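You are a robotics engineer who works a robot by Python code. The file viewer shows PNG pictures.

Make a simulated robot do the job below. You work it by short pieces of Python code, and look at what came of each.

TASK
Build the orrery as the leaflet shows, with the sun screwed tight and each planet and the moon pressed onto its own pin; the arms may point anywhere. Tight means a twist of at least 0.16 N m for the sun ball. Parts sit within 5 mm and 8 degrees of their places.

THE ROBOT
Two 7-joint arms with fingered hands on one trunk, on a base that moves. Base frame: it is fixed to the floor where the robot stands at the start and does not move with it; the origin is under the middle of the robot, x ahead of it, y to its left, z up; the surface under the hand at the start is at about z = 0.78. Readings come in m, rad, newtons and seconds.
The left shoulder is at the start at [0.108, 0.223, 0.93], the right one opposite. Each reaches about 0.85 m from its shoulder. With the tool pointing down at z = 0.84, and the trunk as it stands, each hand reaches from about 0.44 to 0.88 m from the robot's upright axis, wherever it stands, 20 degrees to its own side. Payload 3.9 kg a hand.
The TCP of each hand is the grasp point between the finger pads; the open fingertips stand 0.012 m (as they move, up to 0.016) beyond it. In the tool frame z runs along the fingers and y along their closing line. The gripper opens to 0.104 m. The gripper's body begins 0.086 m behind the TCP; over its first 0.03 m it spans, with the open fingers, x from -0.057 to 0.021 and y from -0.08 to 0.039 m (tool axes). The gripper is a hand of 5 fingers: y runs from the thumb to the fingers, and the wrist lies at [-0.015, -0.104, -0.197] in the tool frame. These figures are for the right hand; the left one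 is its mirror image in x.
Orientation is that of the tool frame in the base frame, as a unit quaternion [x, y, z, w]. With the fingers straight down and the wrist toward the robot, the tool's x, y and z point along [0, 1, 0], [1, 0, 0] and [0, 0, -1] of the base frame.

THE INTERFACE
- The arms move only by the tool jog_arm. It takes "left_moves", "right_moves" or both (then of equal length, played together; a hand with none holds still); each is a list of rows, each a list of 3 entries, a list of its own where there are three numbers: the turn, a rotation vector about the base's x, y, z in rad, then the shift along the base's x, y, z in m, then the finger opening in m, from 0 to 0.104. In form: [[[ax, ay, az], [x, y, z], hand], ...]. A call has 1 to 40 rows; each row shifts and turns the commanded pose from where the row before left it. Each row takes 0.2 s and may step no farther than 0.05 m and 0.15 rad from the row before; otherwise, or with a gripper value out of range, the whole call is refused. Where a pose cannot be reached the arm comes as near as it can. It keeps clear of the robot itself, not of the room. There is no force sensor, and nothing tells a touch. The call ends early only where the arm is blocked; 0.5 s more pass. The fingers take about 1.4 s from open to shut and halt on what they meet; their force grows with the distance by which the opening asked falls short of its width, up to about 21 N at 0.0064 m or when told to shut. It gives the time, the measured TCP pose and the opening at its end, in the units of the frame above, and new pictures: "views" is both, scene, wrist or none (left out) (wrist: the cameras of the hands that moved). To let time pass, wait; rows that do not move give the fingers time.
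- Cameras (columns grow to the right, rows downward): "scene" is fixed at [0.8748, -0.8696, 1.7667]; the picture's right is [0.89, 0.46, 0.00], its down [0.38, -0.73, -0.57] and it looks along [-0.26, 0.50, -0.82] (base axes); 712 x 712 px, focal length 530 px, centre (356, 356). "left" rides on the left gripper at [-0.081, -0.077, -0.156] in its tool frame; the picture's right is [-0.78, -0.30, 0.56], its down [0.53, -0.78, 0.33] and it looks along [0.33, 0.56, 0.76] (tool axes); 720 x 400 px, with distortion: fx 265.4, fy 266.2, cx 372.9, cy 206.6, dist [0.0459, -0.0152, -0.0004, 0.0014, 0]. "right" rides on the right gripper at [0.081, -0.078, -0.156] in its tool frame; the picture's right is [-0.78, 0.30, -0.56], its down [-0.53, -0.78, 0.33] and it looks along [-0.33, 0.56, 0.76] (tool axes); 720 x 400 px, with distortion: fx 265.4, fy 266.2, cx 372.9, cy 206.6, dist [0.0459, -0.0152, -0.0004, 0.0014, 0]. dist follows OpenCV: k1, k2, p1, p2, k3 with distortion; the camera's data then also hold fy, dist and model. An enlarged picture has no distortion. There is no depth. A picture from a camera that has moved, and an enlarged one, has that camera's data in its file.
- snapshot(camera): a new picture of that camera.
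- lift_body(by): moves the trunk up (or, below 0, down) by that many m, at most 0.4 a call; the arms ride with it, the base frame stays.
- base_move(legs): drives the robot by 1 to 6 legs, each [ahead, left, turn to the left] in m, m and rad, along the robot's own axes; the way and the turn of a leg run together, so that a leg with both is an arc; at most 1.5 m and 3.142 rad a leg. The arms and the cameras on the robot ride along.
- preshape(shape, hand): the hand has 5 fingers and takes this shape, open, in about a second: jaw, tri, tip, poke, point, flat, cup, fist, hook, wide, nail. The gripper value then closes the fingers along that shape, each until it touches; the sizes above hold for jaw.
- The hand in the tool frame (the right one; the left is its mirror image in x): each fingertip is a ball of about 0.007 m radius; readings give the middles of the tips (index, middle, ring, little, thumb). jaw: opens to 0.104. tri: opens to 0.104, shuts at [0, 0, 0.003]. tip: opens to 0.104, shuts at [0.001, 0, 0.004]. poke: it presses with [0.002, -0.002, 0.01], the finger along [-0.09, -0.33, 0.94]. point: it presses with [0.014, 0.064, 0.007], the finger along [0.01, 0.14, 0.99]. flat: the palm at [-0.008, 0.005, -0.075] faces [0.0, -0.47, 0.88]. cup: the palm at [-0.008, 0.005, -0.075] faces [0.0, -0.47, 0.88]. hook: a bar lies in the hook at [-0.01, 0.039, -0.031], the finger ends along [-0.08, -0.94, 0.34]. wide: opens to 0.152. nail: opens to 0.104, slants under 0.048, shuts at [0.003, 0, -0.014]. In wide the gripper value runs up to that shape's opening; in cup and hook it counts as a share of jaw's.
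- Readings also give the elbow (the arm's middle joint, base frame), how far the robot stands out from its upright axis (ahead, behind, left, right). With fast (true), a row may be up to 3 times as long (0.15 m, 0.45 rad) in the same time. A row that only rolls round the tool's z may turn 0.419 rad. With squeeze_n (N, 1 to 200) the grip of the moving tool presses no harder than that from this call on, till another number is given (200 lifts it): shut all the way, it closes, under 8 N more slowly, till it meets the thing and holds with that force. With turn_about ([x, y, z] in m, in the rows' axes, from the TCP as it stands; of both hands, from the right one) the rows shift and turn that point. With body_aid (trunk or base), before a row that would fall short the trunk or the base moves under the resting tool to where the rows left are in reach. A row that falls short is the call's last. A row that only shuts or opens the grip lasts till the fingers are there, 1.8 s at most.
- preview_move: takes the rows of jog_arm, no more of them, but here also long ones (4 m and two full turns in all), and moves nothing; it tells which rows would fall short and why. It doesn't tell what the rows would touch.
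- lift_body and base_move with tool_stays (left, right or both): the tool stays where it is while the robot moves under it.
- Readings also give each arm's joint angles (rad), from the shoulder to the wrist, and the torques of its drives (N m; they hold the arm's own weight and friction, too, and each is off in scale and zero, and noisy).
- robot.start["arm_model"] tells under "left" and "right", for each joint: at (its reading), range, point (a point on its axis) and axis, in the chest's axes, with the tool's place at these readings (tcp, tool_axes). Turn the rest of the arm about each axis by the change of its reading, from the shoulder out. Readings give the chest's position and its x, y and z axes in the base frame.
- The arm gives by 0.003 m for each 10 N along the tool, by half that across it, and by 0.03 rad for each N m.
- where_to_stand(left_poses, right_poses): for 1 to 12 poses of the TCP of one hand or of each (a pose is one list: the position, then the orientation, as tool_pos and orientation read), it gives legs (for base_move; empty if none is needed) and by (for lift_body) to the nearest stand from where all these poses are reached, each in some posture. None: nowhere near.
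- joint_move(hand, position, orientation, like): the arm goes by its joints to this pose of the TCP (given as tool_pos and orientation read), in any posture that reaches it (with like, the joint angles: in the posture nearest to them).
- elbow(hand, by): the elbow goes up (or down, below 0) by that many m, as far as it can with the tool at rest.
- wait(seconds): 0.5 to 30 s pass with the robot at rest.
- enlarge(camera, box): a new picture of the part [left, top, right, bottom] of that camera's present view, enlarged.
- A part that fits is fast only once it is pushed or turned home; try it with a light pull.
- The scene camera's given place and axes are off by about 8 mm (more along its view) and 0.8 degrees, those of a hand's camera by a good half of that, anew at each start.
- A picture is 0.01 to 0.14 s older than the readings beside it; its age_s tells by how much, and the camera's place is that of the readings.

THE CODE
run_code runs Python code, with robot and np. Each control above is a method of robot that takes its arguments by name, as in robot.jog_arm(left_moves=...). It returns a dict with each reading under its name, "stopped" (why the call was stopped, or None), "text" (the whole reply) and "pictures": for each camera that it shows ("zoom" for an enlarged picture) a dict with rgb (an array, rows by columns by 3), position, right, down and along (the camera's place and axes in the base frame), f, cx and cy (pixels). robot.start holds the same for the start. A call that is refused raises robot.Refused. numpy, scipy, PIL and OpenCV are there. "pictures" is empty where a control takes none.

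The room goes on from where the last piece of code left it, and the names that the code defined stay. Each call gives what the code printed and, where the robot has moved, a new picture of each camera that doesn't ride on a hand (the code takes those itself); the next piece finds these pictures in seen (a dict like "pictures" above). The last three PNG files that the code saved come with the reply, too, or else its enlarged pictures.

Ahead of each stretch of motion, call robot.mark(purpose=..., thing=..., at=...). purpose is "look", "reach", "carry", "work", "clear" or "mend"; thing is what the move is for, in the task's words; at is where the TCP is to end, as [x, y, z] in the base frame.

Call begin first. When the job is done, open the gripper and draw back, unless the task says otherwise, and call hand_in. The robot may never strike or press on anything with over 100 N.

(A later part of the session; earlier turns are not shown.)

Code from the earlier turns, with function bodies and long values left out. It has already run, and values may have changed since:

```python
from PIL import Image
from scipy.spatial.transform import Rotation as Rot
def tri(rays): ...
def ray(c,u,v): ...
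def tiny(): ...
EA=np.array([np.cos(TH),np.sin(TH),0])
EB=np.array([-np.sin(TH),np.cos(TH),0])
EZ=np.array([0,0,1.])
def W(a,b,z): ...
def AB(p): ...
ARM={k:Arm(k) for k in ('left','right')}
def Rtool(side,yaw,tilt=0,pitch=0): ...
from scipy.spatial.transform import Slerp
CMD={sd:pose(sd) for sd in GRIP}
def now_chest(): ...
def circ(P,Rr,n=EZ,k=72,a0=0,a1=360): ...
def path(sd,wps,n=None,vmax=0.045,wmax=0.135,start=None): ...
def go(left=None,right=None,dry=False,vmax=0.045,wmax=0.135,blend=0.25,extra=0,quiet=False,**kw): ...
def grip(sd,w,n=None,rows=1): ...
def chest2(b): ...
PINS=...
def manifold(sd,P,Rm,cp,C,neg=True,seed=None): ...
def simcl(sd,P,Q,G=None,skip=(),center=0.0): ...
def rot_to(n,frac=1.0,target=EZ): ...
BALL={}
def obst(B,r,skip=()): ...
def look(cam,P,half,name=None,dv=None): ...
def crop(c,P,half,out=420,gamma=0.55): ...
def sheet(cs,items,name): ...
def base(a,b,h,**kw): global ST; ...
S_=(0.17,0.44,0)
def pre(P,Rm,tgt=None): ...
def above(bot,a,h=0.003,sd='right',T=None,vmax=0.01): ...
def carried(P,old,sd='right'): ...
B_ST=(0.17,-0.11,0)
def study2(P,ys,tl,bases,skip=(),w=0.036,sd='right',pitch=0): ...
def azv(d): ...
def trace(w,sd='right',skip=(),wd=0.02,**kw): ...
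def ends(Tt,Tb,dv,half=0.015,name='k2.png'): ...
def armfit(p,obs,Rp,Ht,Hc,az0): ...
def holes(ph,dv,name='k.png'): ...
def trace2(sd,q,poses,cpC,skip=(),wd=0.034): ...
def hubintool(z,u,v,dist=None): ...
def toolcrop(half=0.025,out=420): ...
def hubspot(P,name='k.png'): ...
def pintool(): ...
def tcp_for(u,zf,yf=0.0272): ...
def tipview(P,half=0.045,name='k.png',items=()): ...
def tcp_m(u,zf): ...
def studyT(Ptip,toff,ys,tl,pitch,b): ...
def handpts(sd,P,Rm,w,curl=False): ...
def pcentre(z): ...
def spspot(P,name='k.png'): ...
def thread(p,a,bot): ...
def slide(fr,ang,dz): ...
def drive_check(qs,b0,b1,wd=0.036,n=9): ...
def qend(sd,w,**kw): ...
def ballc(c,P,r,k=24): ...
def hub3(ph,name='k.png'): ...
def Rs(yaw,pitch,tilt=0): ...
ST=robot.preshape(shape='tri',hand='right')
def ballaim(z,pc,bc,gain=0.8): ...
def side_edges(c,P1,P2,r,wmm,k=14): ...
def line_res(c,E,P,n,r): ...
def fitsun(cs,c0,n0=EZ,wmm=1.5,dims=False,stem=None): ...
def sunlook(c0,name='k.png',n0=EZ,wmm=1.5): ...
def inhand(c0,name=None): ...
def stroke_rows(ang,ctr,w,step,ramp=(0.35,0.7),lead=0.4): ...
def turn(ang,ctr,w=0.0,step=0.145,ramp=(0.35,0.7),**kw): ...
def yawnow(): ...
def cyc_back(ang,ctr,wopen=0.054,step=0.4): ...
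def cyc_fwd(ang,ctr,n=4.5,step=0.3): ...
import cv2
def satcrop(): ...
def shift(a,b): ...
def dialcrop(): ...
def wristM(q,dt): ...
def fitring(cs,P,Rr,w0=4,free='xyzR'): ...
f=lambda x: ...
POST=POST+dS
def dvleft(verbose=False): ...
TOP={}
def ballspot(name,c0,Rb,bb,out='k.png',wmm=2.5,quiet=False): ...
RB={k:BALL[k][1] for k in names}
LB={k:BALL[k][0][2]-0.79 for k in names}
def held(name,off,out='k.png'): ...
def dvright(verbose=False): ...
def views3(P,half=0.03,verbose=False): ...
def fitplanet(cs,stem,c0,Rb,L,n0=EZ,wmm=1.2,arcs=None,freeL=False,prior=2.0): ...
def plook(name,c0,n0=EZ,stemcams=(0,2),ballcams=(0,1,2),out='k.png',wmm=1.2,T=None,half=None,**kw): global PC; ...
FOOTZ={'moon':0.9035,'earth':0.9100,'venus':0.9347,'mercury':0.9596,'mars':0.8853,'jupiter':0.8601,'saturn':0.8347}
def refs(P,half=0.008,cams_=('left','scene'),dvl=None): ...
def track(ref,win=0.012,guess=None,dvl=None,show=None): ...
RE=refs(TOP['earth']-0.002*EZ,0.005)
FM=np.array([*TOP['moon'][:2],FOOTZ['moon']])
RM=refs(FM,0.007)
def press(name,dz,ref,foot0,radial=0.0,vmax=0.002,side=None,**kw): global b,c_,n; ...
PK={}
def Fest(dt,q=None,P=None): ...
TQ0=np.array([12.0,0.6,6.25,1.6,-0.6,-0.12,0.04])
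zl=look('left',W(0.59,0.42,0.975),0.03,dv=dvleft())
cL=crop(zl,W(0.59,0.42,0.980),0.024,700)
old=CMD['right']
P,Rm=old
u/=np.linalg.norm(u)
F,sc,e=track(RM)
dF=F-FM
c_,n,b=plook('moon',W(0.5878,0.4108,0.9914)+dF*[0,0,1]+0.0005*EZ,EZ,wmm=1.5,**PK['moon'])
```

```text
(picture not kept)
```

```python
P,Rm=CMD['right']
go(right=[(P+0.002*EZ,Rm,0.0)],vmax=0.004,blend=0)
F,sc,e=track(RM); dF=F-FM
c_,n,b=plook('moon',W(0.5882,0.4106,0.9914)+dF*[0,0,1]+0.0005*EZ,EZ,wmm=1.8,**PK['moon'])
print('depth %.2f'%((TOP['moon'][2]+dF[2]-b[2])*1000),'foot',(AB(dF)*1000).round(2),'ball in cmd tool',(CMD['right'][1].T@(c_-CMD['right'][0])*1000).round(1),'force',Fest(np.array(ST['right_joint torques'])-TQ0)); tiny()
```

```text
t 613.1
 right [0.5884 0.4085 0.9962] w 0.0007 err mm [ 1.  -1.4 -0. ] deg [-0.1  0.  -0.1] el [0.49 0.1  1.24] cl 0.091 q [ 1.55  0.43 -1.78  2.09  0.77 -1.5   1.83]
moon [0.5894 0.4101 0.9927] axis [ 0.009 -0.013  1.   ] mouth-pin mm [ 1.36 -0.02 -6.1 ] L 0.0126 r 0.0044 res 0.05 [16, 25, 6, 5, 37, 22]
depth 7.76 foot [0.23 0.68 1.66] ball in cmd tool [0.2 1.9 3.6] force [-1.2 -0.3  1.8]
at 613 s; pictures: scene, k.png, t.png
```

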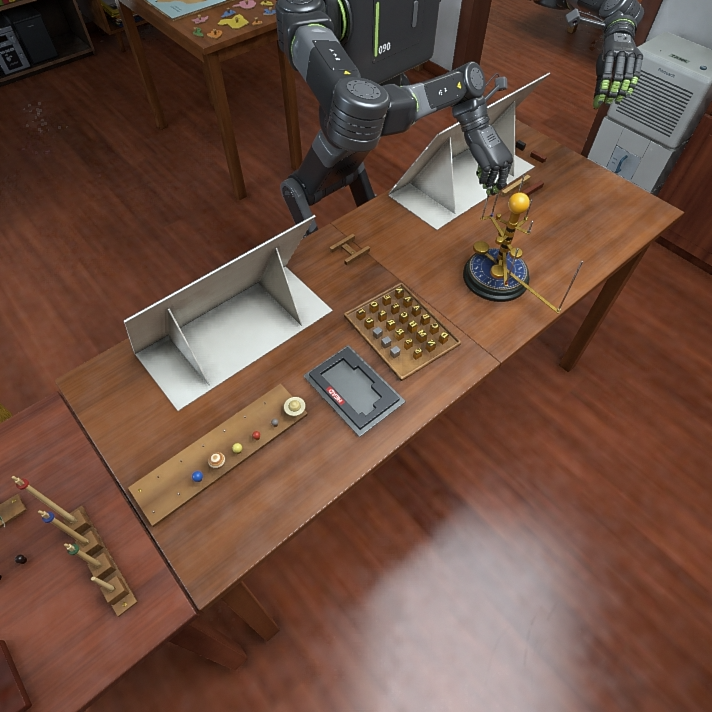

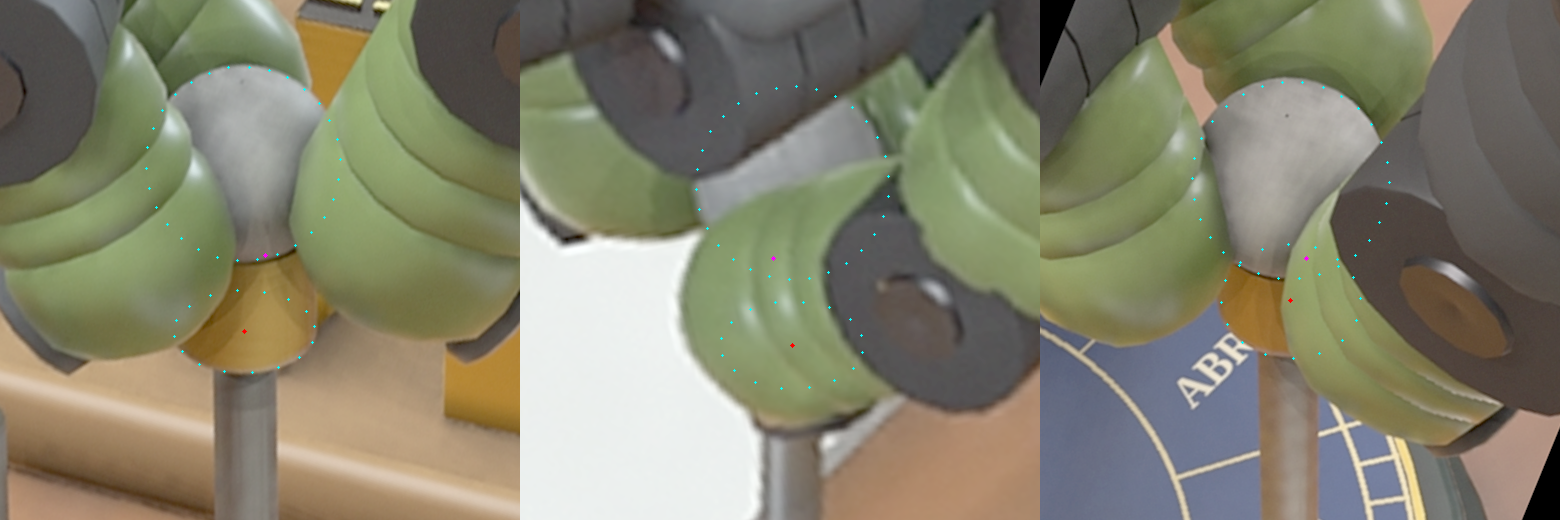

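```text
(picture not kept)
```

```python
def pickpose(name,yaw,bb):
    Rg=Rtool('right',yaw,2,-1.5); return BALL[name][0]-Rg@bb,Rg
def bbfor(Rb):
    yf=np.sqrt((Rb+0.0065)**2-0.0088**2); yt=Rb+0.0073; return np.array([-0.0002,(yt-yf)/2-0.0007,0.0038])
study2(BALL['earth'][0],(0,10,20,30),2,[B_ST],skip=('earth',),w=0.03,pitch=-1.5)
study2(BALL['venus'][0],(20,30,40,50,60,70,120,140),2,[B_ST],skip=('venus','earth'),w=0.03,pitch=-1.5)
P,Rm=CMD['right']; BBe=bbfor(RB['earth']); print(BBe)
Pg,Rg=pickpose('earth',18,BBe); Pup=Pg+0.02*EA+0.03*EB; Pup[2]=1.02; Pp,Rp=pre(Pup,Rg,B_ST)
BALL['moonF']=(TOP['moon']+0.005*EZ,0.0059)
w=[(P+0.03*EZ,Rm,0.016),(P+0.04*EZ-0.1*EB+0.005*EA,Rtool('right',3,2,-1.5),0.022),(Pp,Rp,0.032)]
trace(w,skip=('pmoon','moonF'),wd=0.016); q=qend('right',w)
trace2('right',q,[(Pup+(Pg+0.03*EZ-Pup)*s,Rg) for s in np.linspace(0,1,4)]+[(Pg,Rg)],chest2(B_ST),skip=('earth',),wd=0.03);
```

```text
(0.17, -0.11, 0) | y0 h22Bjupi cl58 sw28 [[-72, 28]] | y10 h18Bjupi cl74 sw27 [[-78, 27]] | y20 h14Bjupi cl81 sw14 [[-86, 28]] | y30 h10Bjupi cl80 sw-9 [[-90, 26], [165, 165]]
(0.17, -0.11, 0) | y20 h17Bjupi cl38 sw33 [[-34, 33]] | y30 h14Bjupi cl52 sw33 [[-48, 33]] | y40 h9Bjupi cl66 sw33 [[-57, 33]] | y50 h5Bjupi cl78 sw29 [[-64, 28]] | y60 h1Bjupi cl82 sw27 [[-66, 26]] | y70 h-2Bjupi cl91 sw26 [[-66, 25]] | y120 h4Bjupi cl81 sw36 [[-178, -174], [-32, 36], [173, 177]] | y140 h12Bmars cl52 sw44 [[-177, -157], [-23, 43], [173, 178]]
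[-0.0002  0.001   0.0038]
[0.587 0.41  1.022] True [ 1.6   0.44 -1.74  2.1   0.84 -1.52  1.8 ] [0.48 0.09 1.26] 0.109@24 0.029 pearth
[0.586 0.394 1.031] True [ 1.62  0.5  -1.73  2.14  0.85 -1.49  1.75] [0.48 0.08 1.27] 0.117@24 0.044 pearth
[0.586 0.349 1.035] True [ 1.64  0.67 -1.75  2.22  0.85 -1.4   1.64] [0.45 0.03 1.27] 0.134@24 0.057 BsunF
[0.594 0.306 1.036] True [ 1.65  0.83 -1.76  2.23  0.86 -1.29  1.5 ] [ 0.41 -0.01  1.27] 0.151@27 0.077 BsunF
[0.607 0.273 1.036] True [ 1.66  0.95 -1.78  2.2   0.89 -1.17  1.33] [ 0.39 -0.04  1.27] 0.165@27 0.097 BsunF
[0.621 0.239 1.034] True [ 1.67  1.04 -1.79  2.14  0.95 -1.05  1.15] [ 0.36 -0.06  1.27] 0.163@13 0.123 BsunF
[0.635 0.204 1.032] True [ 1.68  1.12 -1.81  2.06  1.03 -0.94  0.95] [ 0.34 -0.07  1.27] 0.157@13 0.136 pmars
[0.649 0.17  1.028] True [ 1.68  1.17 -1.83  1.97  1.15 -0.84  0.73] [ 0.33 -0.08  1.27] 0.148@14 0.151 pmars
[0.661 0.141 1.023] True [ 1.68  1.2  -1.84  1.87  1.27 -0.78  0.53] [ 0.32 -0.08  1.27] 0.144@14 0.168 pmars
[0.668 0.125 1.02 ] True [ 1.67  1.2  -1.84  1.82  1.34 -0.75  0.42] [ 0.31 -0.08  1.27] 0.142@14 0.169 leaf
[ 0.667 -0.421  1.02 ] True [ 1.67  1.21 -1.84  1.82  1.33 -0.75  0.43] sw 6 [ 0.31 -0.63  1.27] 0.151@27 0.154 leaf
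[ 0.66  -0.431  0.96 ] True [ 1.56  1.2  -1.9   1.79  1.23 -0.6   0.46] sw 7 [ 0.32 -0.63  1.25] 0.103@27 0.107 leaf
[ 0.653 -0.441  0.901] True [ 1.44  1.18 -1.94  1.72  1.12 -0.46  0.52] sw 9 [ 0.32 -0.63  1.23] 0.070@27 0.069 Bjupiter
[ 0.647 -0.451  0.841] True [ 1.31  1.12 -1.96  1.61  1.   -0.32  0.6 ] sw 10 [ 0.33 -0.62  1.21] 0.067@27 0.022 Bjupiter
[ 0.647 -0.451  0.811] True [ 1.22  1.08 -1.94  1.54  0.93 -0.26  0.66] sw 10 [ 0.34 -0.61  1.2 ] 0.081@27 0.015 Bjupiter
at 613 s; pictures: none, as the robot has not moved
```

```python
robot.mark(purpose='clear',thing='moon',at=w[0][0].tolist())
RE=None
go(right=[(P-0.0012*EZ,Rm,0.0)],blend=0) if False else None
grip('right',0.014)
robot.mark(purpose='reach',thing='Earth',at=Pg.tolist())
go(right=w,blend=0)
def pinviews(ks,half=0.007,out='k.png'):
    dvl=dvleft(); global PV; PV={}
    for k in ks: PV[k]=[crop(look('scene',TOP[k],0.03),TOP[k],half,220),crop(look('left',TOP[k],0.02,dv=dvl),TOP[k],half,220)]
    im=np.vstack([np.hstack([PV[k][j]['rgb'] for k in ks]) for j in (0,1)]).copy()
    for i in range(len(ks)):
        for j in range(2): cv2.circle(im,(i*220+110,j*220+110),2,(255,0,255),-1)
    Image.fromarray(im).save(out)
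pinviews(['earth','venus','mercury','saturn','jupiter','mars'])
def seated(name,c0=None,out='k0.png',half=None):
    c0=TOP[name]+(LB[name]-0.0075)*EZ if c0 is None else c0; half=half or max(0.018,RB[name]+0.012)
    cs=[look('left',c0,half*1.3,dv=dvleft()),look('scene',c0,half*1.3)]
    c_,n,L_,r,e,cnt=fitplanet(cs,cs[:1] if name in('saturn',) else cs,c0,RB[name],LB[name],EZ,2.0,arcs=(-50,230) if name!='saturn' else (20,160))
    print(name,'centre',AB(c_),'axis',AB(n).round(3),'mouth',AB(c_-L_*n),'res %.2f'%e)
    sheet([crop(c,c0-0.004*EZ,half,420) for c in cs],[c_,circ(c_-L_*n,r,n,16)],out); return c_,n
cm,nm=seated('moon'); F,sc,e=track(RM); print('foot',(AB(F-FM)*1000).round(2),'depth %.2f'%((TOP['moon'][2]+(F-FM)[2]-(cm-LB['moon']*nm)[2])*1000)); tiny()
```

```text
t 614.6
 right [0.5881 0.4087 0.9966] w 0.0135 err mm [ 0.7 -1.2  0.4] deg [0.1 0.1 0.1] el [0.49 0.09 1.25] cl 0.092 q [ 1.55  0.43 -1.78  2.09  0.77 -1.5   1.83]
t 617.7
 right [0.6702 0.122  1.0186] w 0.0299 err mm [ 2.6 -3.3 -1.4] deg [-0.  -0.2 -0.1] el [ 0.31 -0.09  1.26] cl 0.141 q [ 1.6   1.21 -1.76  1.82  1.31 -0.76  0.42]
moon centre [0.5882 0.4105 0.9912] axis [ 0.008 -0.02   1.   ] mouth [0.5881 0.4107 0.9786] res 0.06
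foot [0.25 0.29 0.01] depth 7.59
at 618 s; pictures: scene, k.png, k0.png, t.png
```

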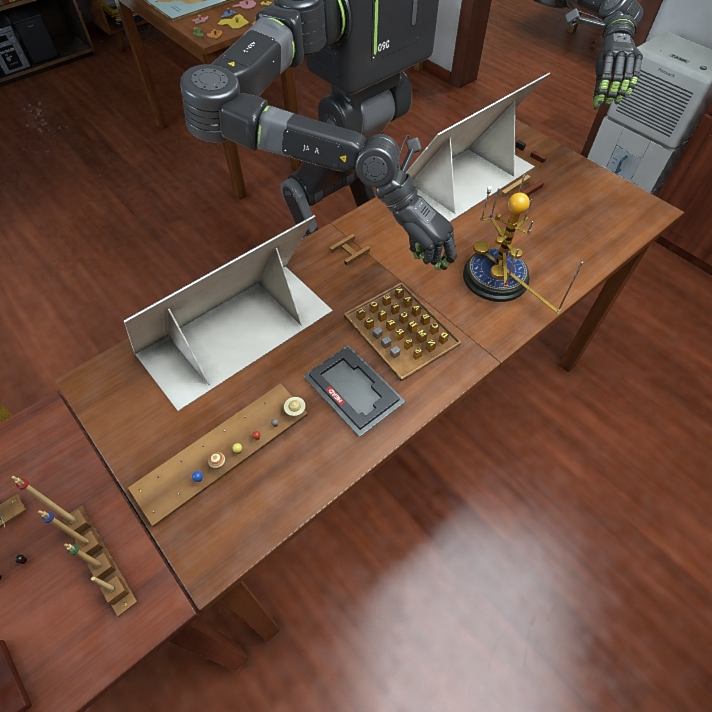

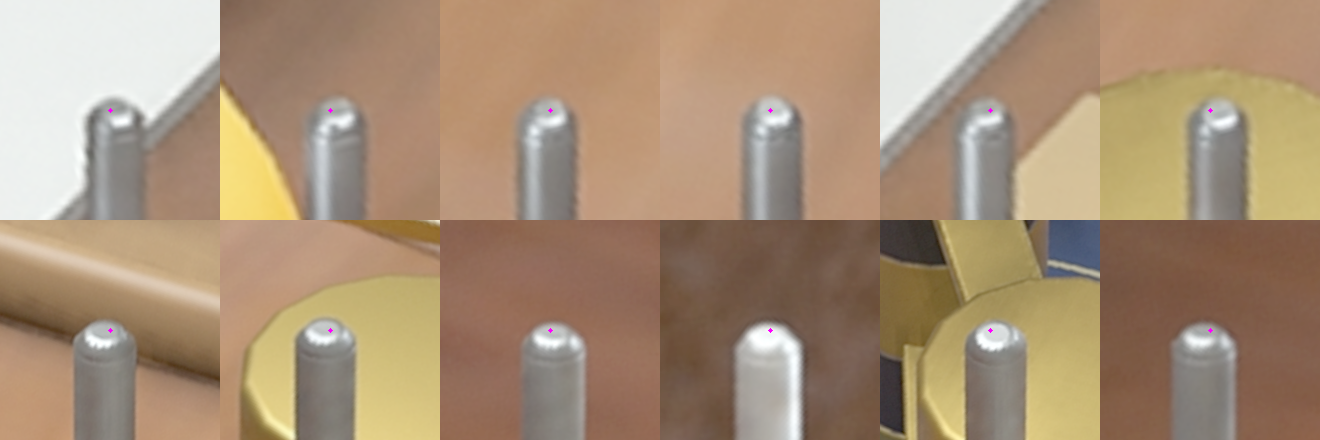

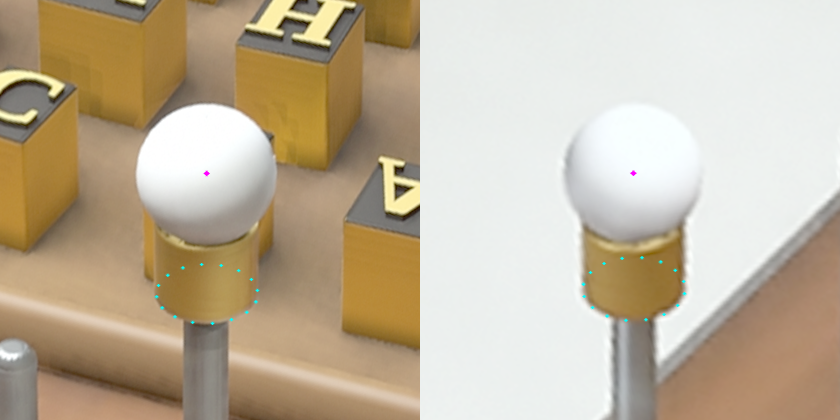

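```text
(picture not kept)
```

```python
pk={'earth':((115,108),(104,109)),'venus':((116,108),(105,107)),'mercury':((108,110),(113,110)),'saturn':((112,108),(109,111)),'jupiter':((103,109),(116,112)),'mars':((119,108),(104,110))}
dvl=dvleft(); RT={}; RF={}
for k,(a_,b_) in pk.items():
    TOP[k],e=tri([ray(PV[k][0],*a_),ray(PV[k][1],*b_)]); RT[k]=refs(TOP[k]-0.001*EZ,0.004,dvl=dvl)
BALL['moonF']=(cm,0.0059)
def retop(k,verbose=True):
    """track the bare pin's top, and take fresh reference views of its foot"""
    dvl=dvleft(); Q,sc,e=track(RT[k],0.006,TOP[k]-0.001*EZ,dvl); d=Q+0.001*EZ-TOP[k]
    if min(sc)>0.75: TOP[k]=Q+0.001*EZ; PINS['p'+k]=(np.array([*TOP[k][:2],0.78]),TOP[k][2],0.002)
    if verbose: print(k,'top',AB(TOP[k]),'moved mm',(AB(d)*1000).round(2),sc)
    RF[k]=refs(np.array([*TOP[k][:2],FOOTZ[k]-0.003]),0.008,dvl=dvl)
retop('earth')
base(*B_ST)
Pa=Pg+0.028*EZ
w=[(Pa+0.04*EZ+0.008*EA,Rg,0.032),(Pa,Rg,0.030)]
P_,Q_=path('right',w)[1:]; print(simcl('right',P_,Q_,[0.03]*len(P_),('earth',)))
go(right=w,blend=0)
pr,d,zr=ballspot('earth',BALL['earth'][0],RB['earth'],BBe); tiny()
```

```text
earth top [0.5986 0.4321 0.9864] moved mm [-0.   -0.01  0.01] [0.99, 1.0]
t 621.2 None base [ 0.1675 -0.1023] h -0.3 [('left', [0.663, 0.094, 1.146]), ('right', [0.665, -0.416, 1.02])]
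ok True armcl 0.085 hand 0.021 Bjupiter@4 margin 0.69 end q [ 1.24  1.12 -1.87  1.56  1.1  -0.32  0.47] sw 8
t 622.6
 right [ 0.6446 -0.4518  0.84  ] w 0.0291 err mm [-2.  -0.9  1. ] deg [ 0.2  0.  -0.2] el [ 0.32 -0.61  1.21] cl 0.065 q [ 1.22  1.13 -1.85  1.58  1.06 -0.33  0.5 ]
earth [ 0.6468 -0.4512  0.8069] res 0.08 off tool mm [-1.8  0.2 27.6] tips-centre [36.4 34.7 37. ] tips dz [28.7 27.7 27.8]
at 623 s; pictures: scene, k.png, t.png
```

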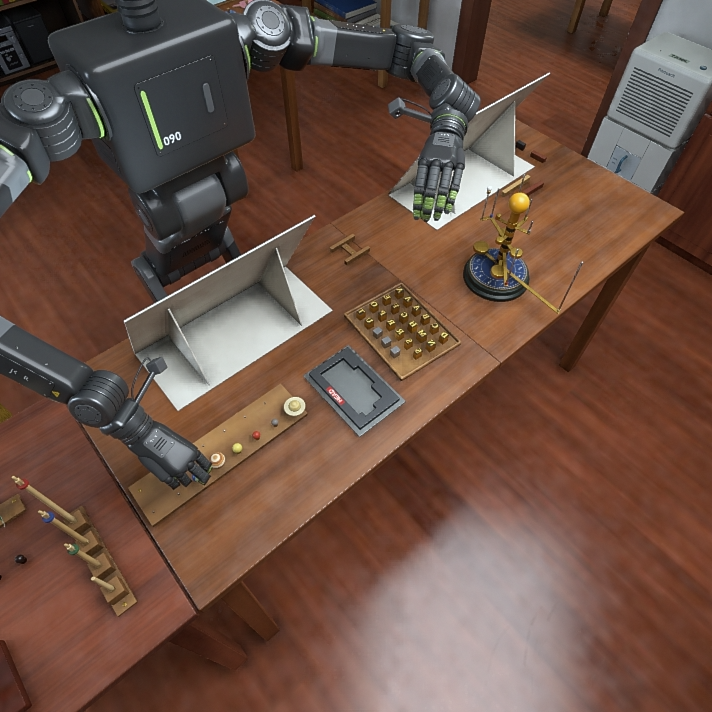

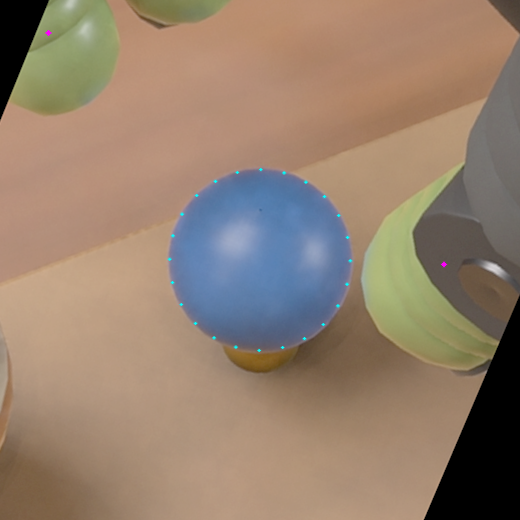

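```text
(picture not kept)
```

```python
def grab(name,bb,d,zr,wopen,N=6):
    Rg=CMD['right'][1]; dz_err=zr['tool'][0][2]-CMD['right'][0][2]
    Pn=CMD['right'][0]+d*[0.85,0.85,1]+0.3*dz_err*EZ
    go(right=[(Pn+0.008*EZ,Rg,wopen),(Pn,Rg,wopen)],vmax=0.012,blend=0)
    pr,d,zr=ballspot(name,BALL[name][0],RB[name],bb,'k0.png')
    if np.linalg.norm(d)>0.0035: return pr,None,zr
    if np.linalg.norm(d)>0.0009: go(right=[(CMD['right'][0]+0.8*d,Rg,2*RB[name]+0.004)],blend=0)
    grip('right',0.0,N)
    pr,d,zr=ballspot(name,BALL[name][0],RB[name],bb); return pr,zr['tool'][1].T@(pr-zr['tool'][0]),zr
BBe[2]=0.0045; d=pr-(zr['tool'][0]+zr['tool'][1]@BBe)
pr,off,zr=grab('earth',BBe,d,zr,0.028); tiny()
```

```text
t 623.7
 right [ 0.6489 -0.453   0.8127] w 0.0278 err mm [ 1.4 -1.6  0.8] deg [ 0.1  0.1 -0.2] el [ 0.33 -0.61  1.19] cl 0.080 q [ 1.16  1.08 -1.85  1.5   1.03 -0.28  0.51]
earth [ 0.6475 -0.4512  0.8073] res 0.15 off tool mm [ 0.6 -1.   1.1] tips-centre [22.6 23.5 22.3] tips dz [2.4 1.5 1.9]
t 624.4
 right [ 0.6467 -0.4529  0.812 ] w 0.0247 err mm [ 0.  -1.9  1. ] deg [ 0.1  0.1 -0.2] el [ 0.33 -0.61  1.19] cl 0.080 q [ 1.16  1.08 -1.84  1.5   1.02 -0.28  0.52]
t 625.7
 right [ 0.6466 -0.4531  0.812 ] w 0.0126 err mm [-0. -2.  1.] deg [ 0.1  0.1 -0.2] el [ 0.33 -0.61  1.19] cl 0.080 q [ 1.16  1.08 -1.84  1.5   1.02 -0.28  0.52]
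earth [ 0.6474 -0.4525  0.8077] res 0.09 off tool mm [-0.7  0.2  0.4] tips-centre [14.4 13.6 16.8] tips dz [1.8 0.6 1.2]
at 626 s; pictures: scene, k0.png, k.png, t.png
```

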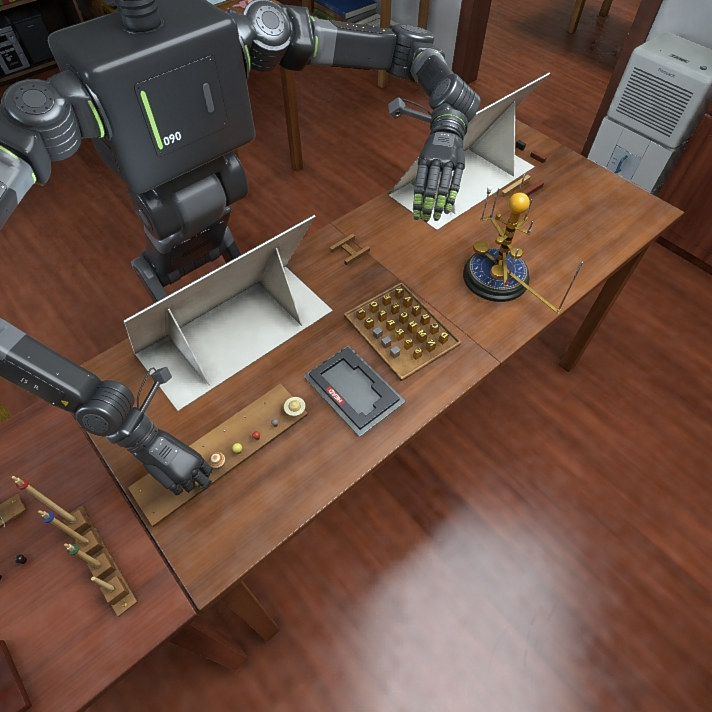

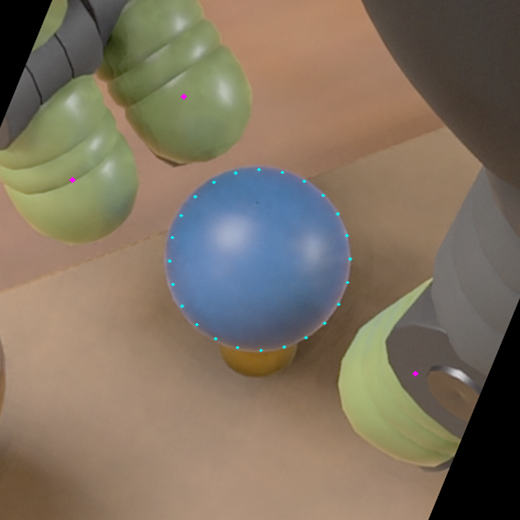

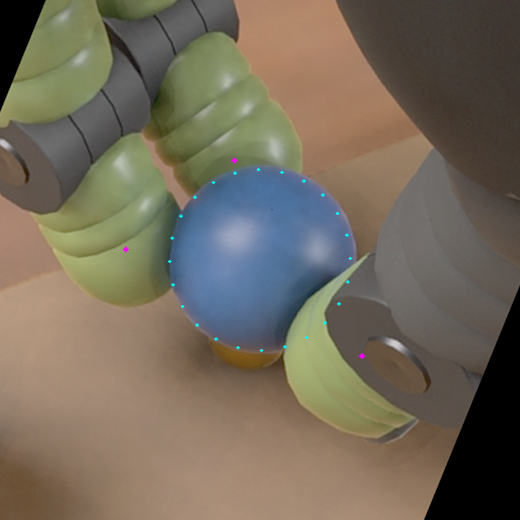

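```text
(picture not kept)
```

```python
RB['earth']=0.0099
def liftball(name,off):
    robot.mark(purpose='carry',thing={'earth':'Earth'}.get(name,name.capitalize()),at=(TOP[name]+0.015*EZ).tolist())
    P,Rg=CMD['right']; BALL.pop(name,None)
    go(right=[(P+0.007*EZ,Rg,0.0),(P+0.024*EZ,Rg,0.0)],vmax=0.008,blend=0)
    return held(name,off)
pr,off,zr=liftball('earth',off)
def placecheck(name,yaws,tilt=2,pitch=-1.5,wopen=None):
    wopen=wopen or 2*RB[name]+0.005
    for y in yaws:
        R_=Rtool('right',y,tilt,pitch); Pf=TOP[name]+(LB[name]-0.0075-0.002)*EZ-R_@bbfor(RB[name])
        cp,C=chest2(S_); m=[x for x in manifold('right',Pf,R_,cp,C,True,np.array(ST['right_joint angles'])) if x[2]>0.12 and -5<x[0]<25]
        print(y,'closed %.3f %s'%obst(*handpts('right',Pf,R_,2*RB[name]-0.008,True),('p'+name,)),'open %.3f %s'%obst(*handpts('right',Pf,R_,wopen,True),('p'+name,)),(round(m[len(m)//2][1],3),m[len(m)//2][3].round(1)) if m else None)
placecheck('earth',(-30,-20,-10,0,10)); tiny()
```

```text
t 626.8
 right [ 0.6478 -0.4517  0.8345] w 0.0119 err mm [ 1.2 -0.6 -0.5] deg [ 0.  -0.  -0.2] el [ 0.32 -0.61  1.2 ] cl 0.069 q [ 1.21  1.12 -1.84  1.56  1.06 -0.33  0.49]
earth [ 0.6478 -0.4509  0.8301] res 0.10 off tool mm [-0.2 -0.5  0.1] tips-centre [14.9 13.7 16.3] tips dz [1.9 1.3 1.6]
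-30 closed 0.005 BmoonF open 0.010 BmoonF (np.float64(0.099), array([ 1.5,  0.2, -1.8,  1.9,  0.9, -1.8,  2.2]))
-20 closed 0.008 BmoonF open 0.013 BmoonF (np.float64(0.098), array([ 1.5,  0.3, -1.7,  1.9,  0.8, -1.7,  2. ]))
-10 closed 0.010 BmoonF open 0.014 BmoonF (np.float64(0.099), array([ 1.5,  0.3, -1.7,  2. ,  0.8, -1.6,  1.9]))
0 closed 0.009 BmoonF open 0.011 BmoonF (np.float64(0.101), array([ 1.5,  0.4, -1.7,  2. ,  0.8, -1.5,  1.7]))
10 closed 0.007 BmoonF open 0.008 BmoonF (np.float64(0.104), array([ 1.5,  0.5, -1.7,  2. ,  0.8, -1.3,  1.6]))
at 627 s; pictures: scene, k.png, t.png
```

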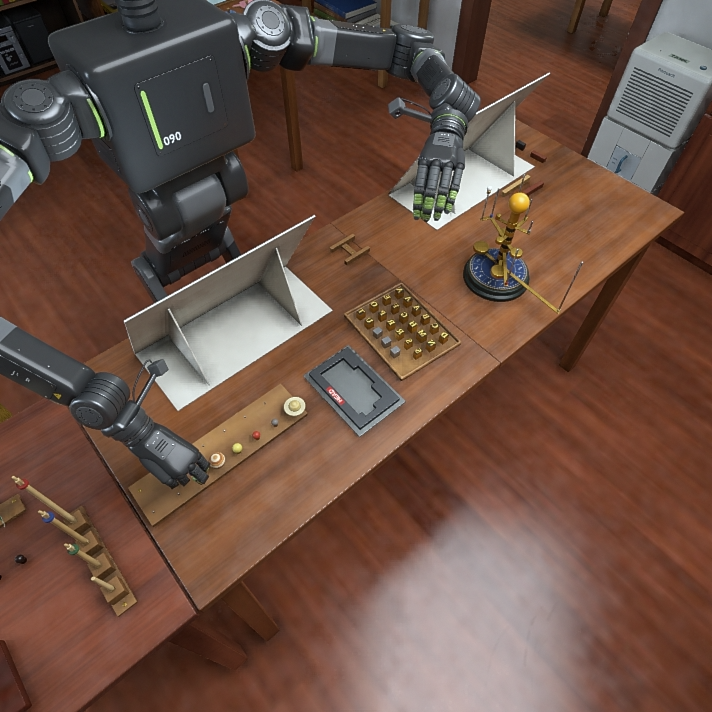

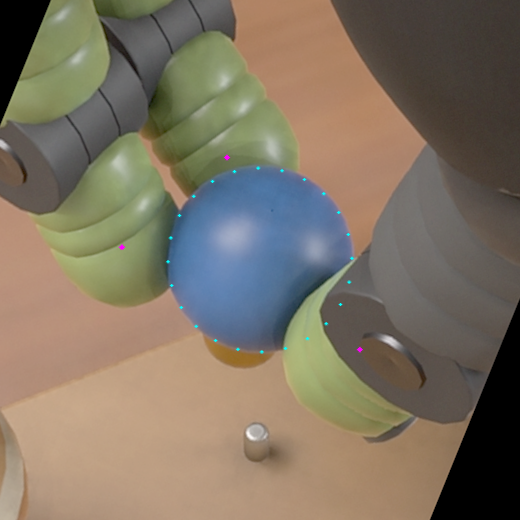

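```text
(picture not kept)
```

```python
def ferry(name,off,yaw,nt=None,h=0.026,via=None,b0=None,dry=False):
    """nt: the stem's axis in the tool frame"""
    Rn=Rtool('right',yaw,2,-1.5)
    if nt is not None: Rn=rot_to(Rn@nt)@Rn
    Pt=TOP[name]+(LB[name]+h)*EZ-Rn@off; Pp,Rp=pre(Pt,Rn,S_); old=CMD['right']
    sl=Slerp([0,1],Rot.from_matrix([old[1],Rp])); mid=(old[0]+Pp)/2; mid[2]=1.0; mid=mid+0.015*EA
    w=[(old[0]+0.07*EZ+0.022*EA+0.015*EB,sl(0.12).as_matrix(),0.0),(mid,sl(0.55).as_matrix(),0.0),(Pp,Rp,0.0)]
    P_,Q_=path('right',w,vmax=0.04)[1:]; print(simcl('right',P_,Q_,[0.015]*len(P_))); q=qend('right',w,vmax=0.04)
    drive_check({'right':q},b0 or B_ST,S_,wd=0.015,n=13) if dry else None
    return w,Rn
nt=CMD['right'][1].T@(EZ*np.cos(np.radians(7))+np.sin(np.radians(7))*azv(18+224))
w,Rn=ferry('earth',off,-8,nt,h=0.03,dry=True)
```

```text
ok True armcl 0.088 hand 0.034 Bjupiter@0 margin 0.33 end q [ 1.54  0.31 -1.61  1.92  0.96 -1.68  1.71] sw 3
right [ 0.6  -0.12  1.04] hand 0.113 leaf arm 0.114 leaf
right [ 0.6  -0.07  1.04] hand 0.113 leaf arm 0.114 leaf
right [ 0.6  -0.03  1.04] hand 0.113 leaf arm 0.114 leaf
right [0.6  0.02 1.04] hand 0.113 leaf arm 0.114 leaf
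right [0.6  0.07 1.04] hand 0.124 leaf arm 0.118 leaf
right [0.6  0.11 1.04] hand 0.147 leaf arm 0.133 leaf
right [0.6  0.16 1.04] hand 0.173 leaf arm 0.150 leaf
right [0.6  0.2  1.04] hand 0.163 pmars arm 0.150 leaf
right [0.6  0.25 1.04] hand 0.124 BsunF arm 0.148 BsunF
right [0.6  0.3  1.04] hand 0.084 BsunF arm 0.118 BsunF
right [0.6  0.34 1.04] hand 0.050 BsunF arm 0.096 BsunF
right [0.6  0.39 1.04] hand 0.034 BsunF arm 0.084 BsunF
right [0.6  0.43 1.04] hand 0.035 BmoonF arm 0.085 BsunF
at 627 s; pictures: none, as the robot has not moved
```

```python
go(right=w,vmax=0.04,blend=0)
base(*S_)
pc=CMD['right'][0]+CMD['right'][1]@off
c_,n,b=plook('earth',pc,wmm=2.0); c_,n,b=plook('earth',c_,n,wmm=1.0); tiny()
```

```text
t 629.9
 right [ 0.5937 -0.1102  1.039 ] w 0.0120 err mm [-2.1  0.9  0.3] deg [ 0.2 -0.   0.3] el [ 0.5  -0.41  1.26] cl 0.112 q [ 1.56  0.31 -1.62  1.93  0.98 -1.67  1.72]
t 634.0 None base [0.1703 0.4293] h -0.2 [('left', [0.664, 0.63, 1.145]), ('right', [0.597, 0.425, 1.038])]
earth [0.5958 0.4259 1.0358] axis [-0.073  0.083  0.994] mouth-pin mm [-1.52 -7.62 32.23] L 0.0173 r 0.0044 res 0.07 [46, 32, 44, 12, 0, 40, 30]
earth [0.5958 0.4259 1.0358] axis [-0.072  0.082  0.994] mouth-pin mm [-1.5  -7.62 32.2 ] L 0.0173 r 0.0044 res 0.07 [46, 30, 47, 12, 0, 40, 30]
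at 634 s; pictures: scene, k.png, t.png
```

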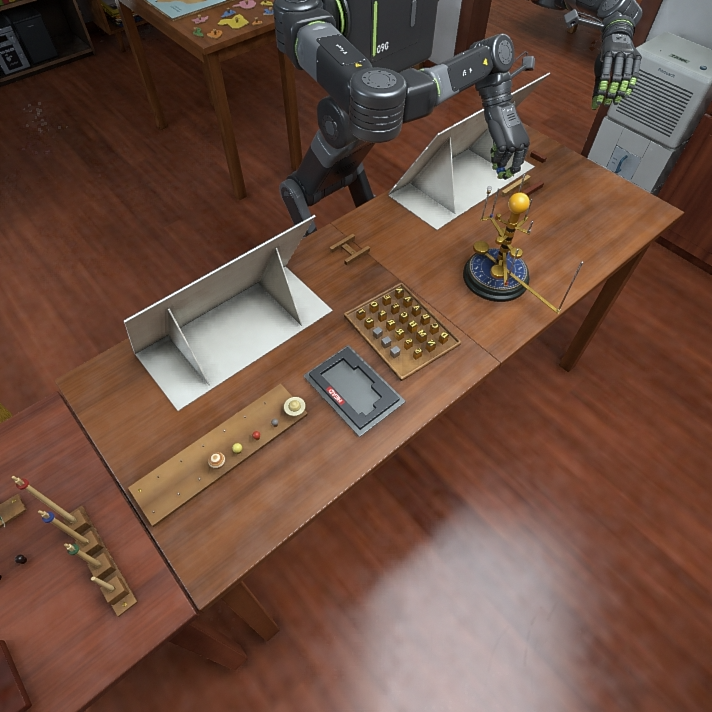

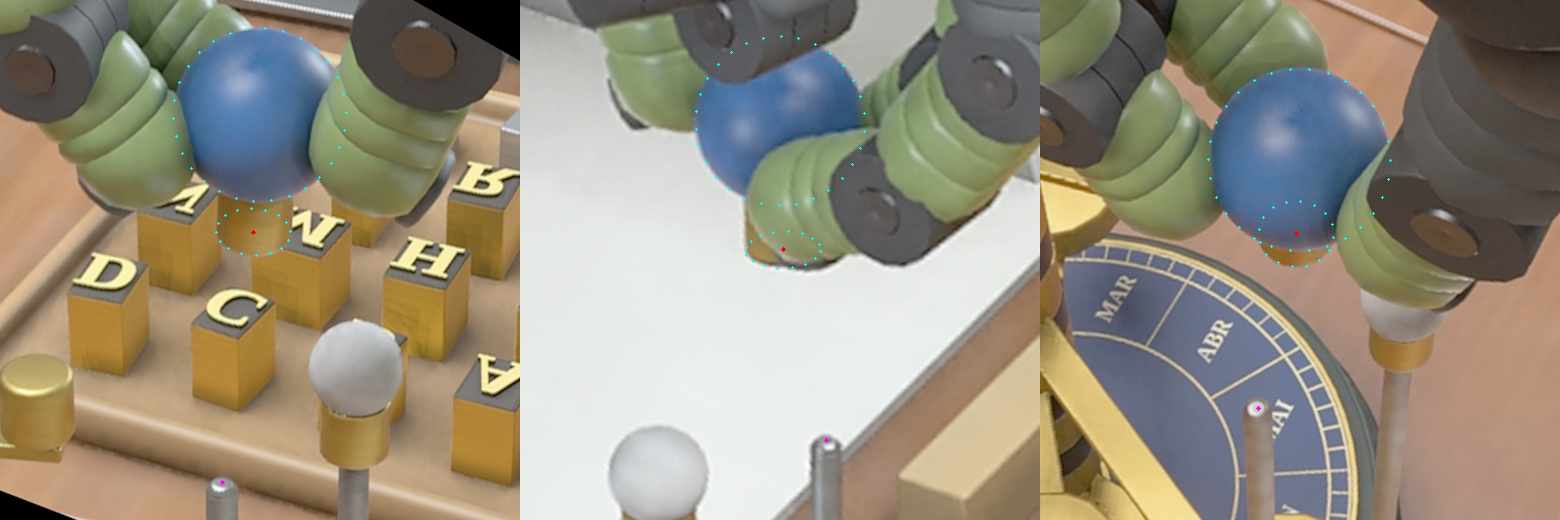

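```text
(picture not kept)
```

```python
c2_,n2,b2=plook('earth',c_,n,wmm=1.0,freeL=True,prior=0.3,out='k0.png')
cs=views3(c_-0.008*EZ,0.02); cc=[crop(c,c_-0.008*EZ,0.016,520) for c in cs]
sheet(cc,[c_,c_+RB['earth']*n,b],'k.png'); tiny()
```

```text
earth [0.5958 0.4259 1.0358] axis [-0.071  0.079  0.994] mouth-pin mm [-1.52 -7.58 32.24] L 0.0172 r 0.0044 res 0.05 [46, 30, 46, 12, 0, 40, 30]
at 634 s; pictures: k0.png, k.png, t.png
```

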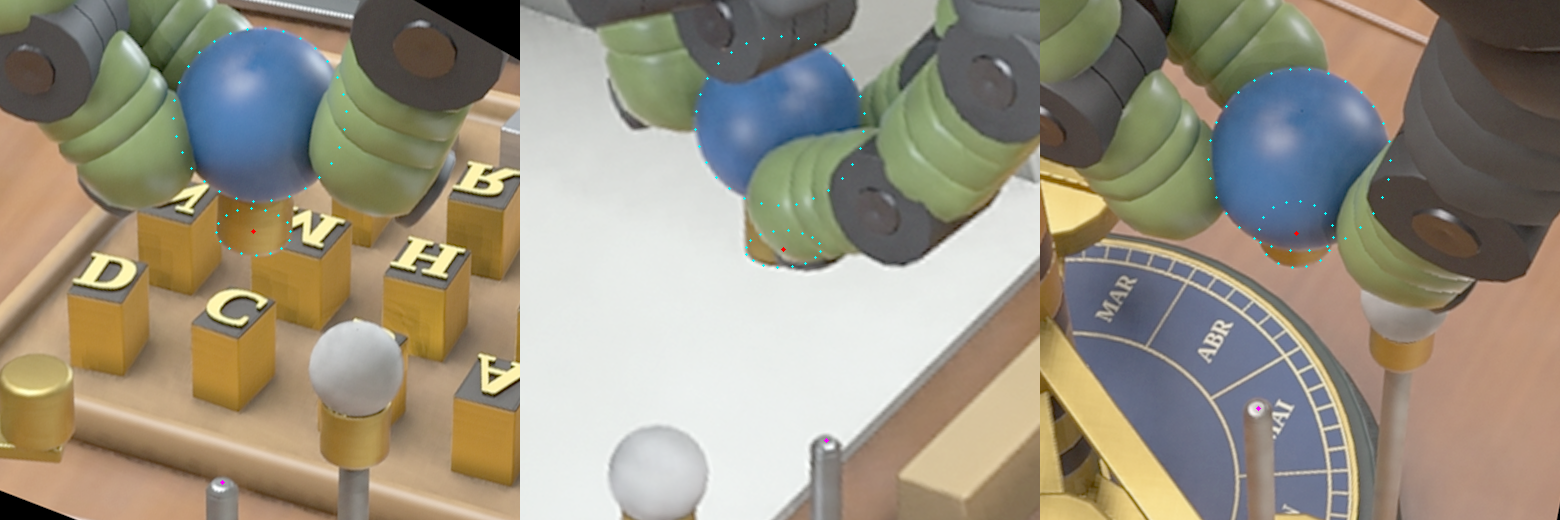

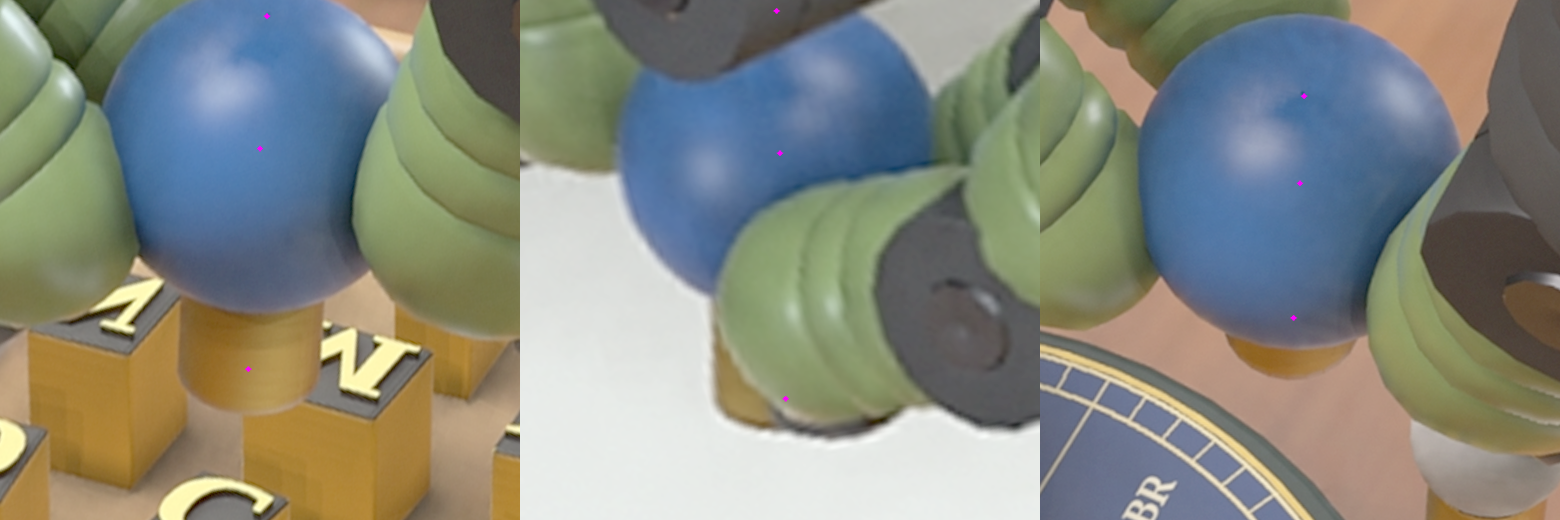

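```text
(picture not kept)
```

```python
def approach(name,n,b,frac=0.9,h=0.0028):
    global c_
    T=TOP[name]; old=CMD['right']; n2=EZ+frac*(n-EZ); n2/=np.linalg.norm(n2); Rc=rot_to(n2) if n2[2]<0.99996 else np.eye(3)
    Pf=T-0.0115*EZ+Rc@(old[0]-b); Rf=Rc@old[1]
    print('at the bottom: closed %.3f %s'%obst(*handpts('right',Pf,Rf,2*RB[name]-0.007,True),('p'+name,)),'open %.3f %s'%obst(*handpts('right',Pf+0.004*EZ,Rf,2*RB[name]+0.004,True),('p'+name,)))
    above(b,n2,h,T=T,vmax=0.008)
    return plook(name,carried(c_,old),Rc@n,**PK.get(name,{}))
c_,n,b=approach('earth',n,b); tiny()
```

```text
at the bottom: closed 0.009 BmoonF open 0.012 BmoonF
t 636.2
 right [0.5998 0.4305 1.008 ] w 0.0107 err mm [-0.3 -0.5 -0.7] deg [ 0.1  0.1 -0.2] el [0.5  0.12 1.23] cl 0.128 q [ 1.49  0.34 -1.61  1.89  0.96 -1.57  1.7 ]
earth [0.5988 0.431  1.006 ] axis [-0.023  0.007  1.   ] mouth-pin mm [ 0.63 -1.16  2.28] L 0.0173 r 0.0044 res 0.06 [43, 33, 43, 12, 0, 40, 29]
at 636 s; pictures: scene, k.png, t.png
```

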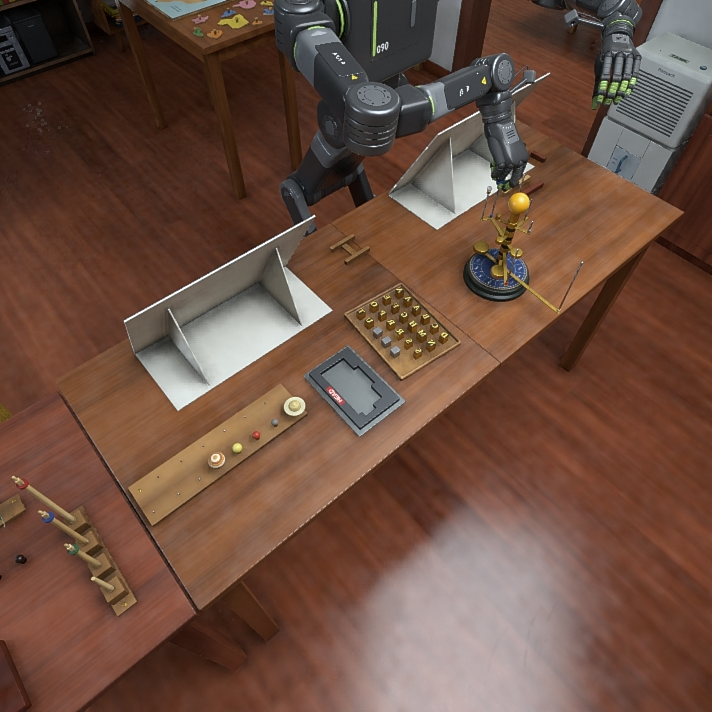

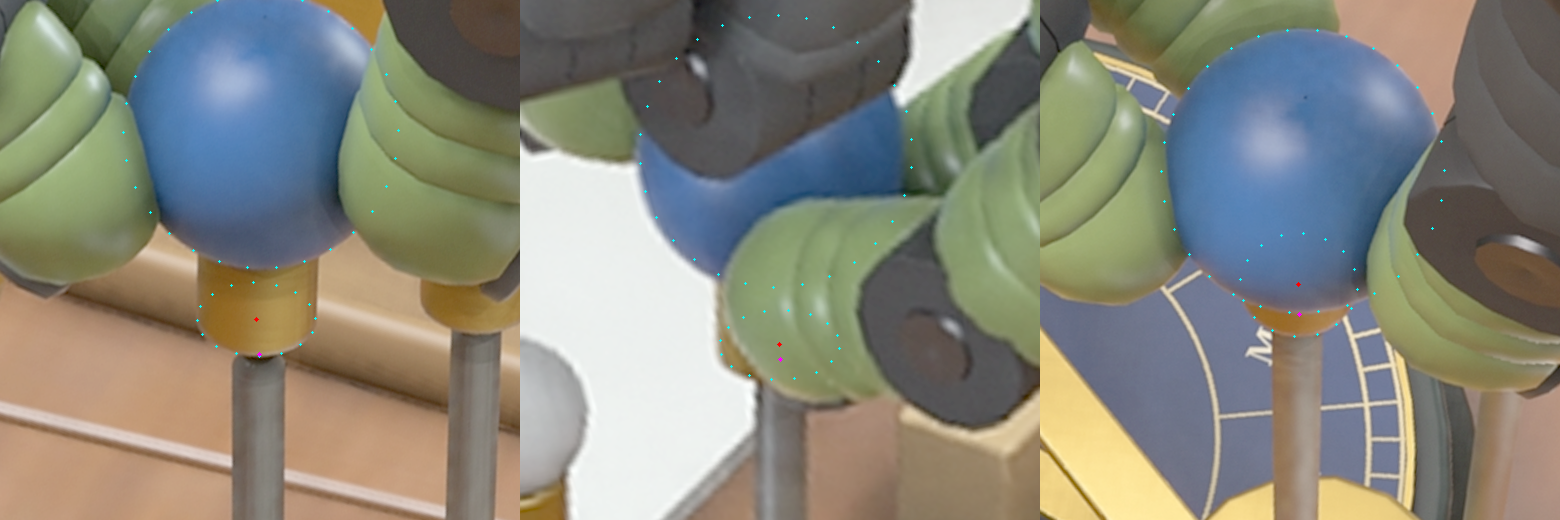

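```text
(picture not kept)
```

```python
def enter(name,depth=0.005,gain=0.8):
    global c_,n,b
    robot.mark(purpose='work',thing={'earth':'Earth'}.get(name,name.capitalize()),at=(CMD['right'][0]-0.012*EZ).tolist())
    old=CMD['right']; P,Rm=old; sh=gain*(TOP[name]-b)*[1,1,0]; h=b[2]-TOP[name][2]
    go(right=[(P+sh-min(0.001,0.4*h)*EZ,Rm,0.0),(P+sh-(h+depth)*EZ,Rm,0.0)],vmax=0.003,blend=0)
    ce=carried(c_,old); F,sc,e=track(RF[name]); dF=F-RF[name][0]
    c_,n,b=plook(name,ce,n,wmm=1.5,**PK.get(name,{}))
    print('vs expected',(AB(c_-ce)*1000).round(2),'| foot moved mm',(AB(dF)*1000).round(2),sc,'| depth %.2f'%((TOP[name][2]+dF[2]-b[2])*1000),ST['right_joint torques'])
    global TQ0; TQ0=np.array(ST['right_joint torques'])
enter('earth'); tiny()
```

```text
t 637.4
 right [0.5993 0.4311 0.9997] w 0.0107 err mm [-0.3 -0.9 -1.7] deg [ 0.1  0.1 -0.1] el [0.5  0.12 1.23] cl 0.124 q [ 1.47  0.33 -1.62  1.88  0.95 -1.57  1.7 ]
earth [0.5979 0.432  0.9981] axis [-0.025  0.003  1.   ] mouth-pin mm [-0.22 -0.08 -5.62] L 0.0173 r 0.0044 res 0.07 [43, 33, 45, 12, 0, 40, 30]
vs expected [-0.37  0.08 -0.62] | foot moved mm [ 0.01 -0.29 -0.06] [0.88, 0.98] | depth 5.56 [12.6, 0.35, 6.76, 1.48, -0.52, 0.01, 0.08]
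at 637 s; pictures: scene, k.png, t.png
```

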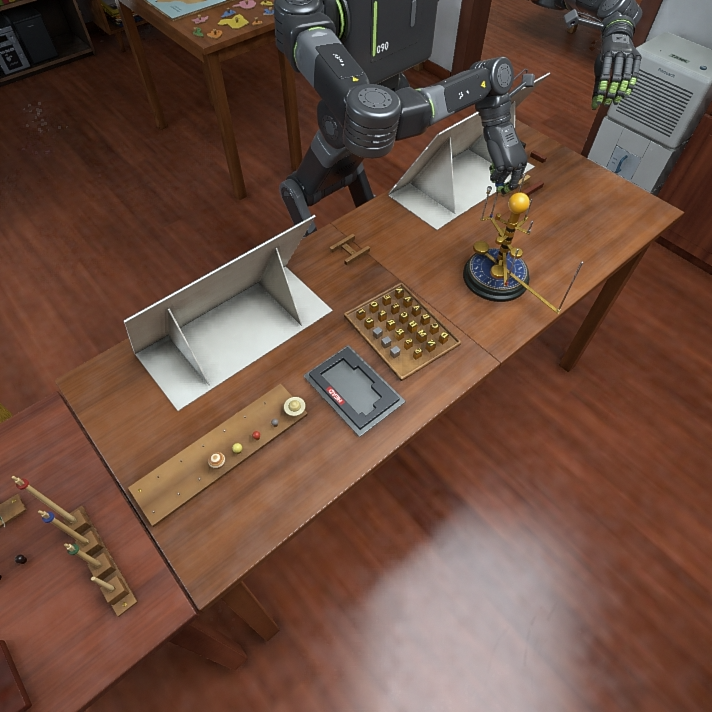

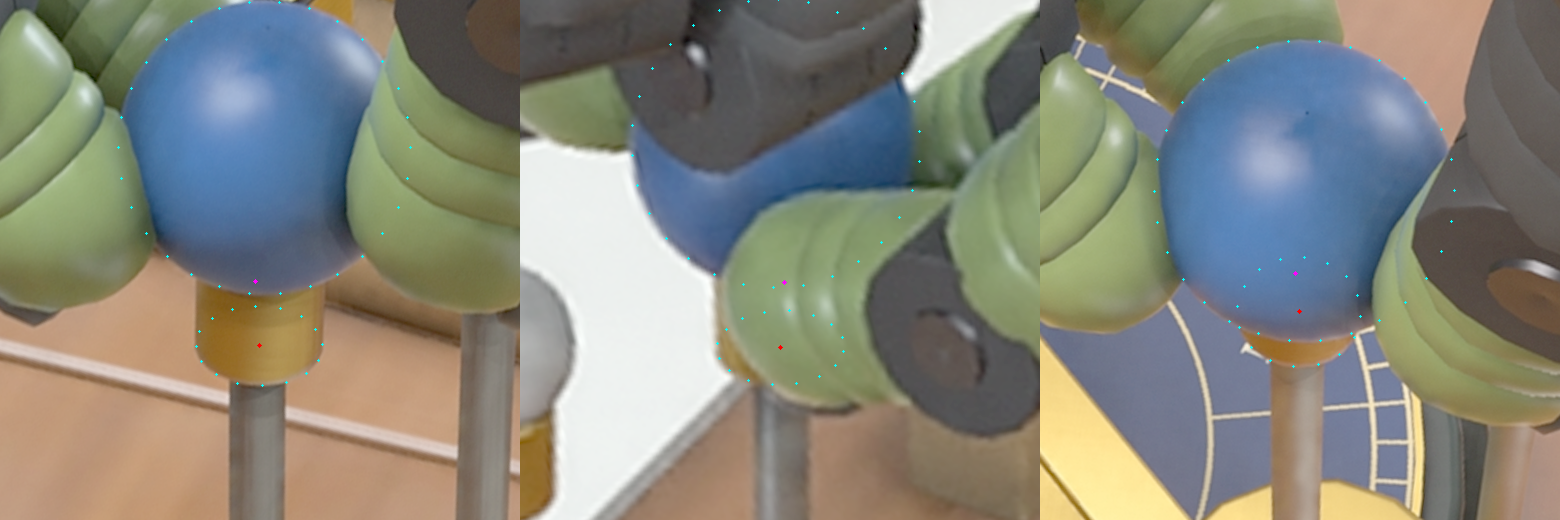

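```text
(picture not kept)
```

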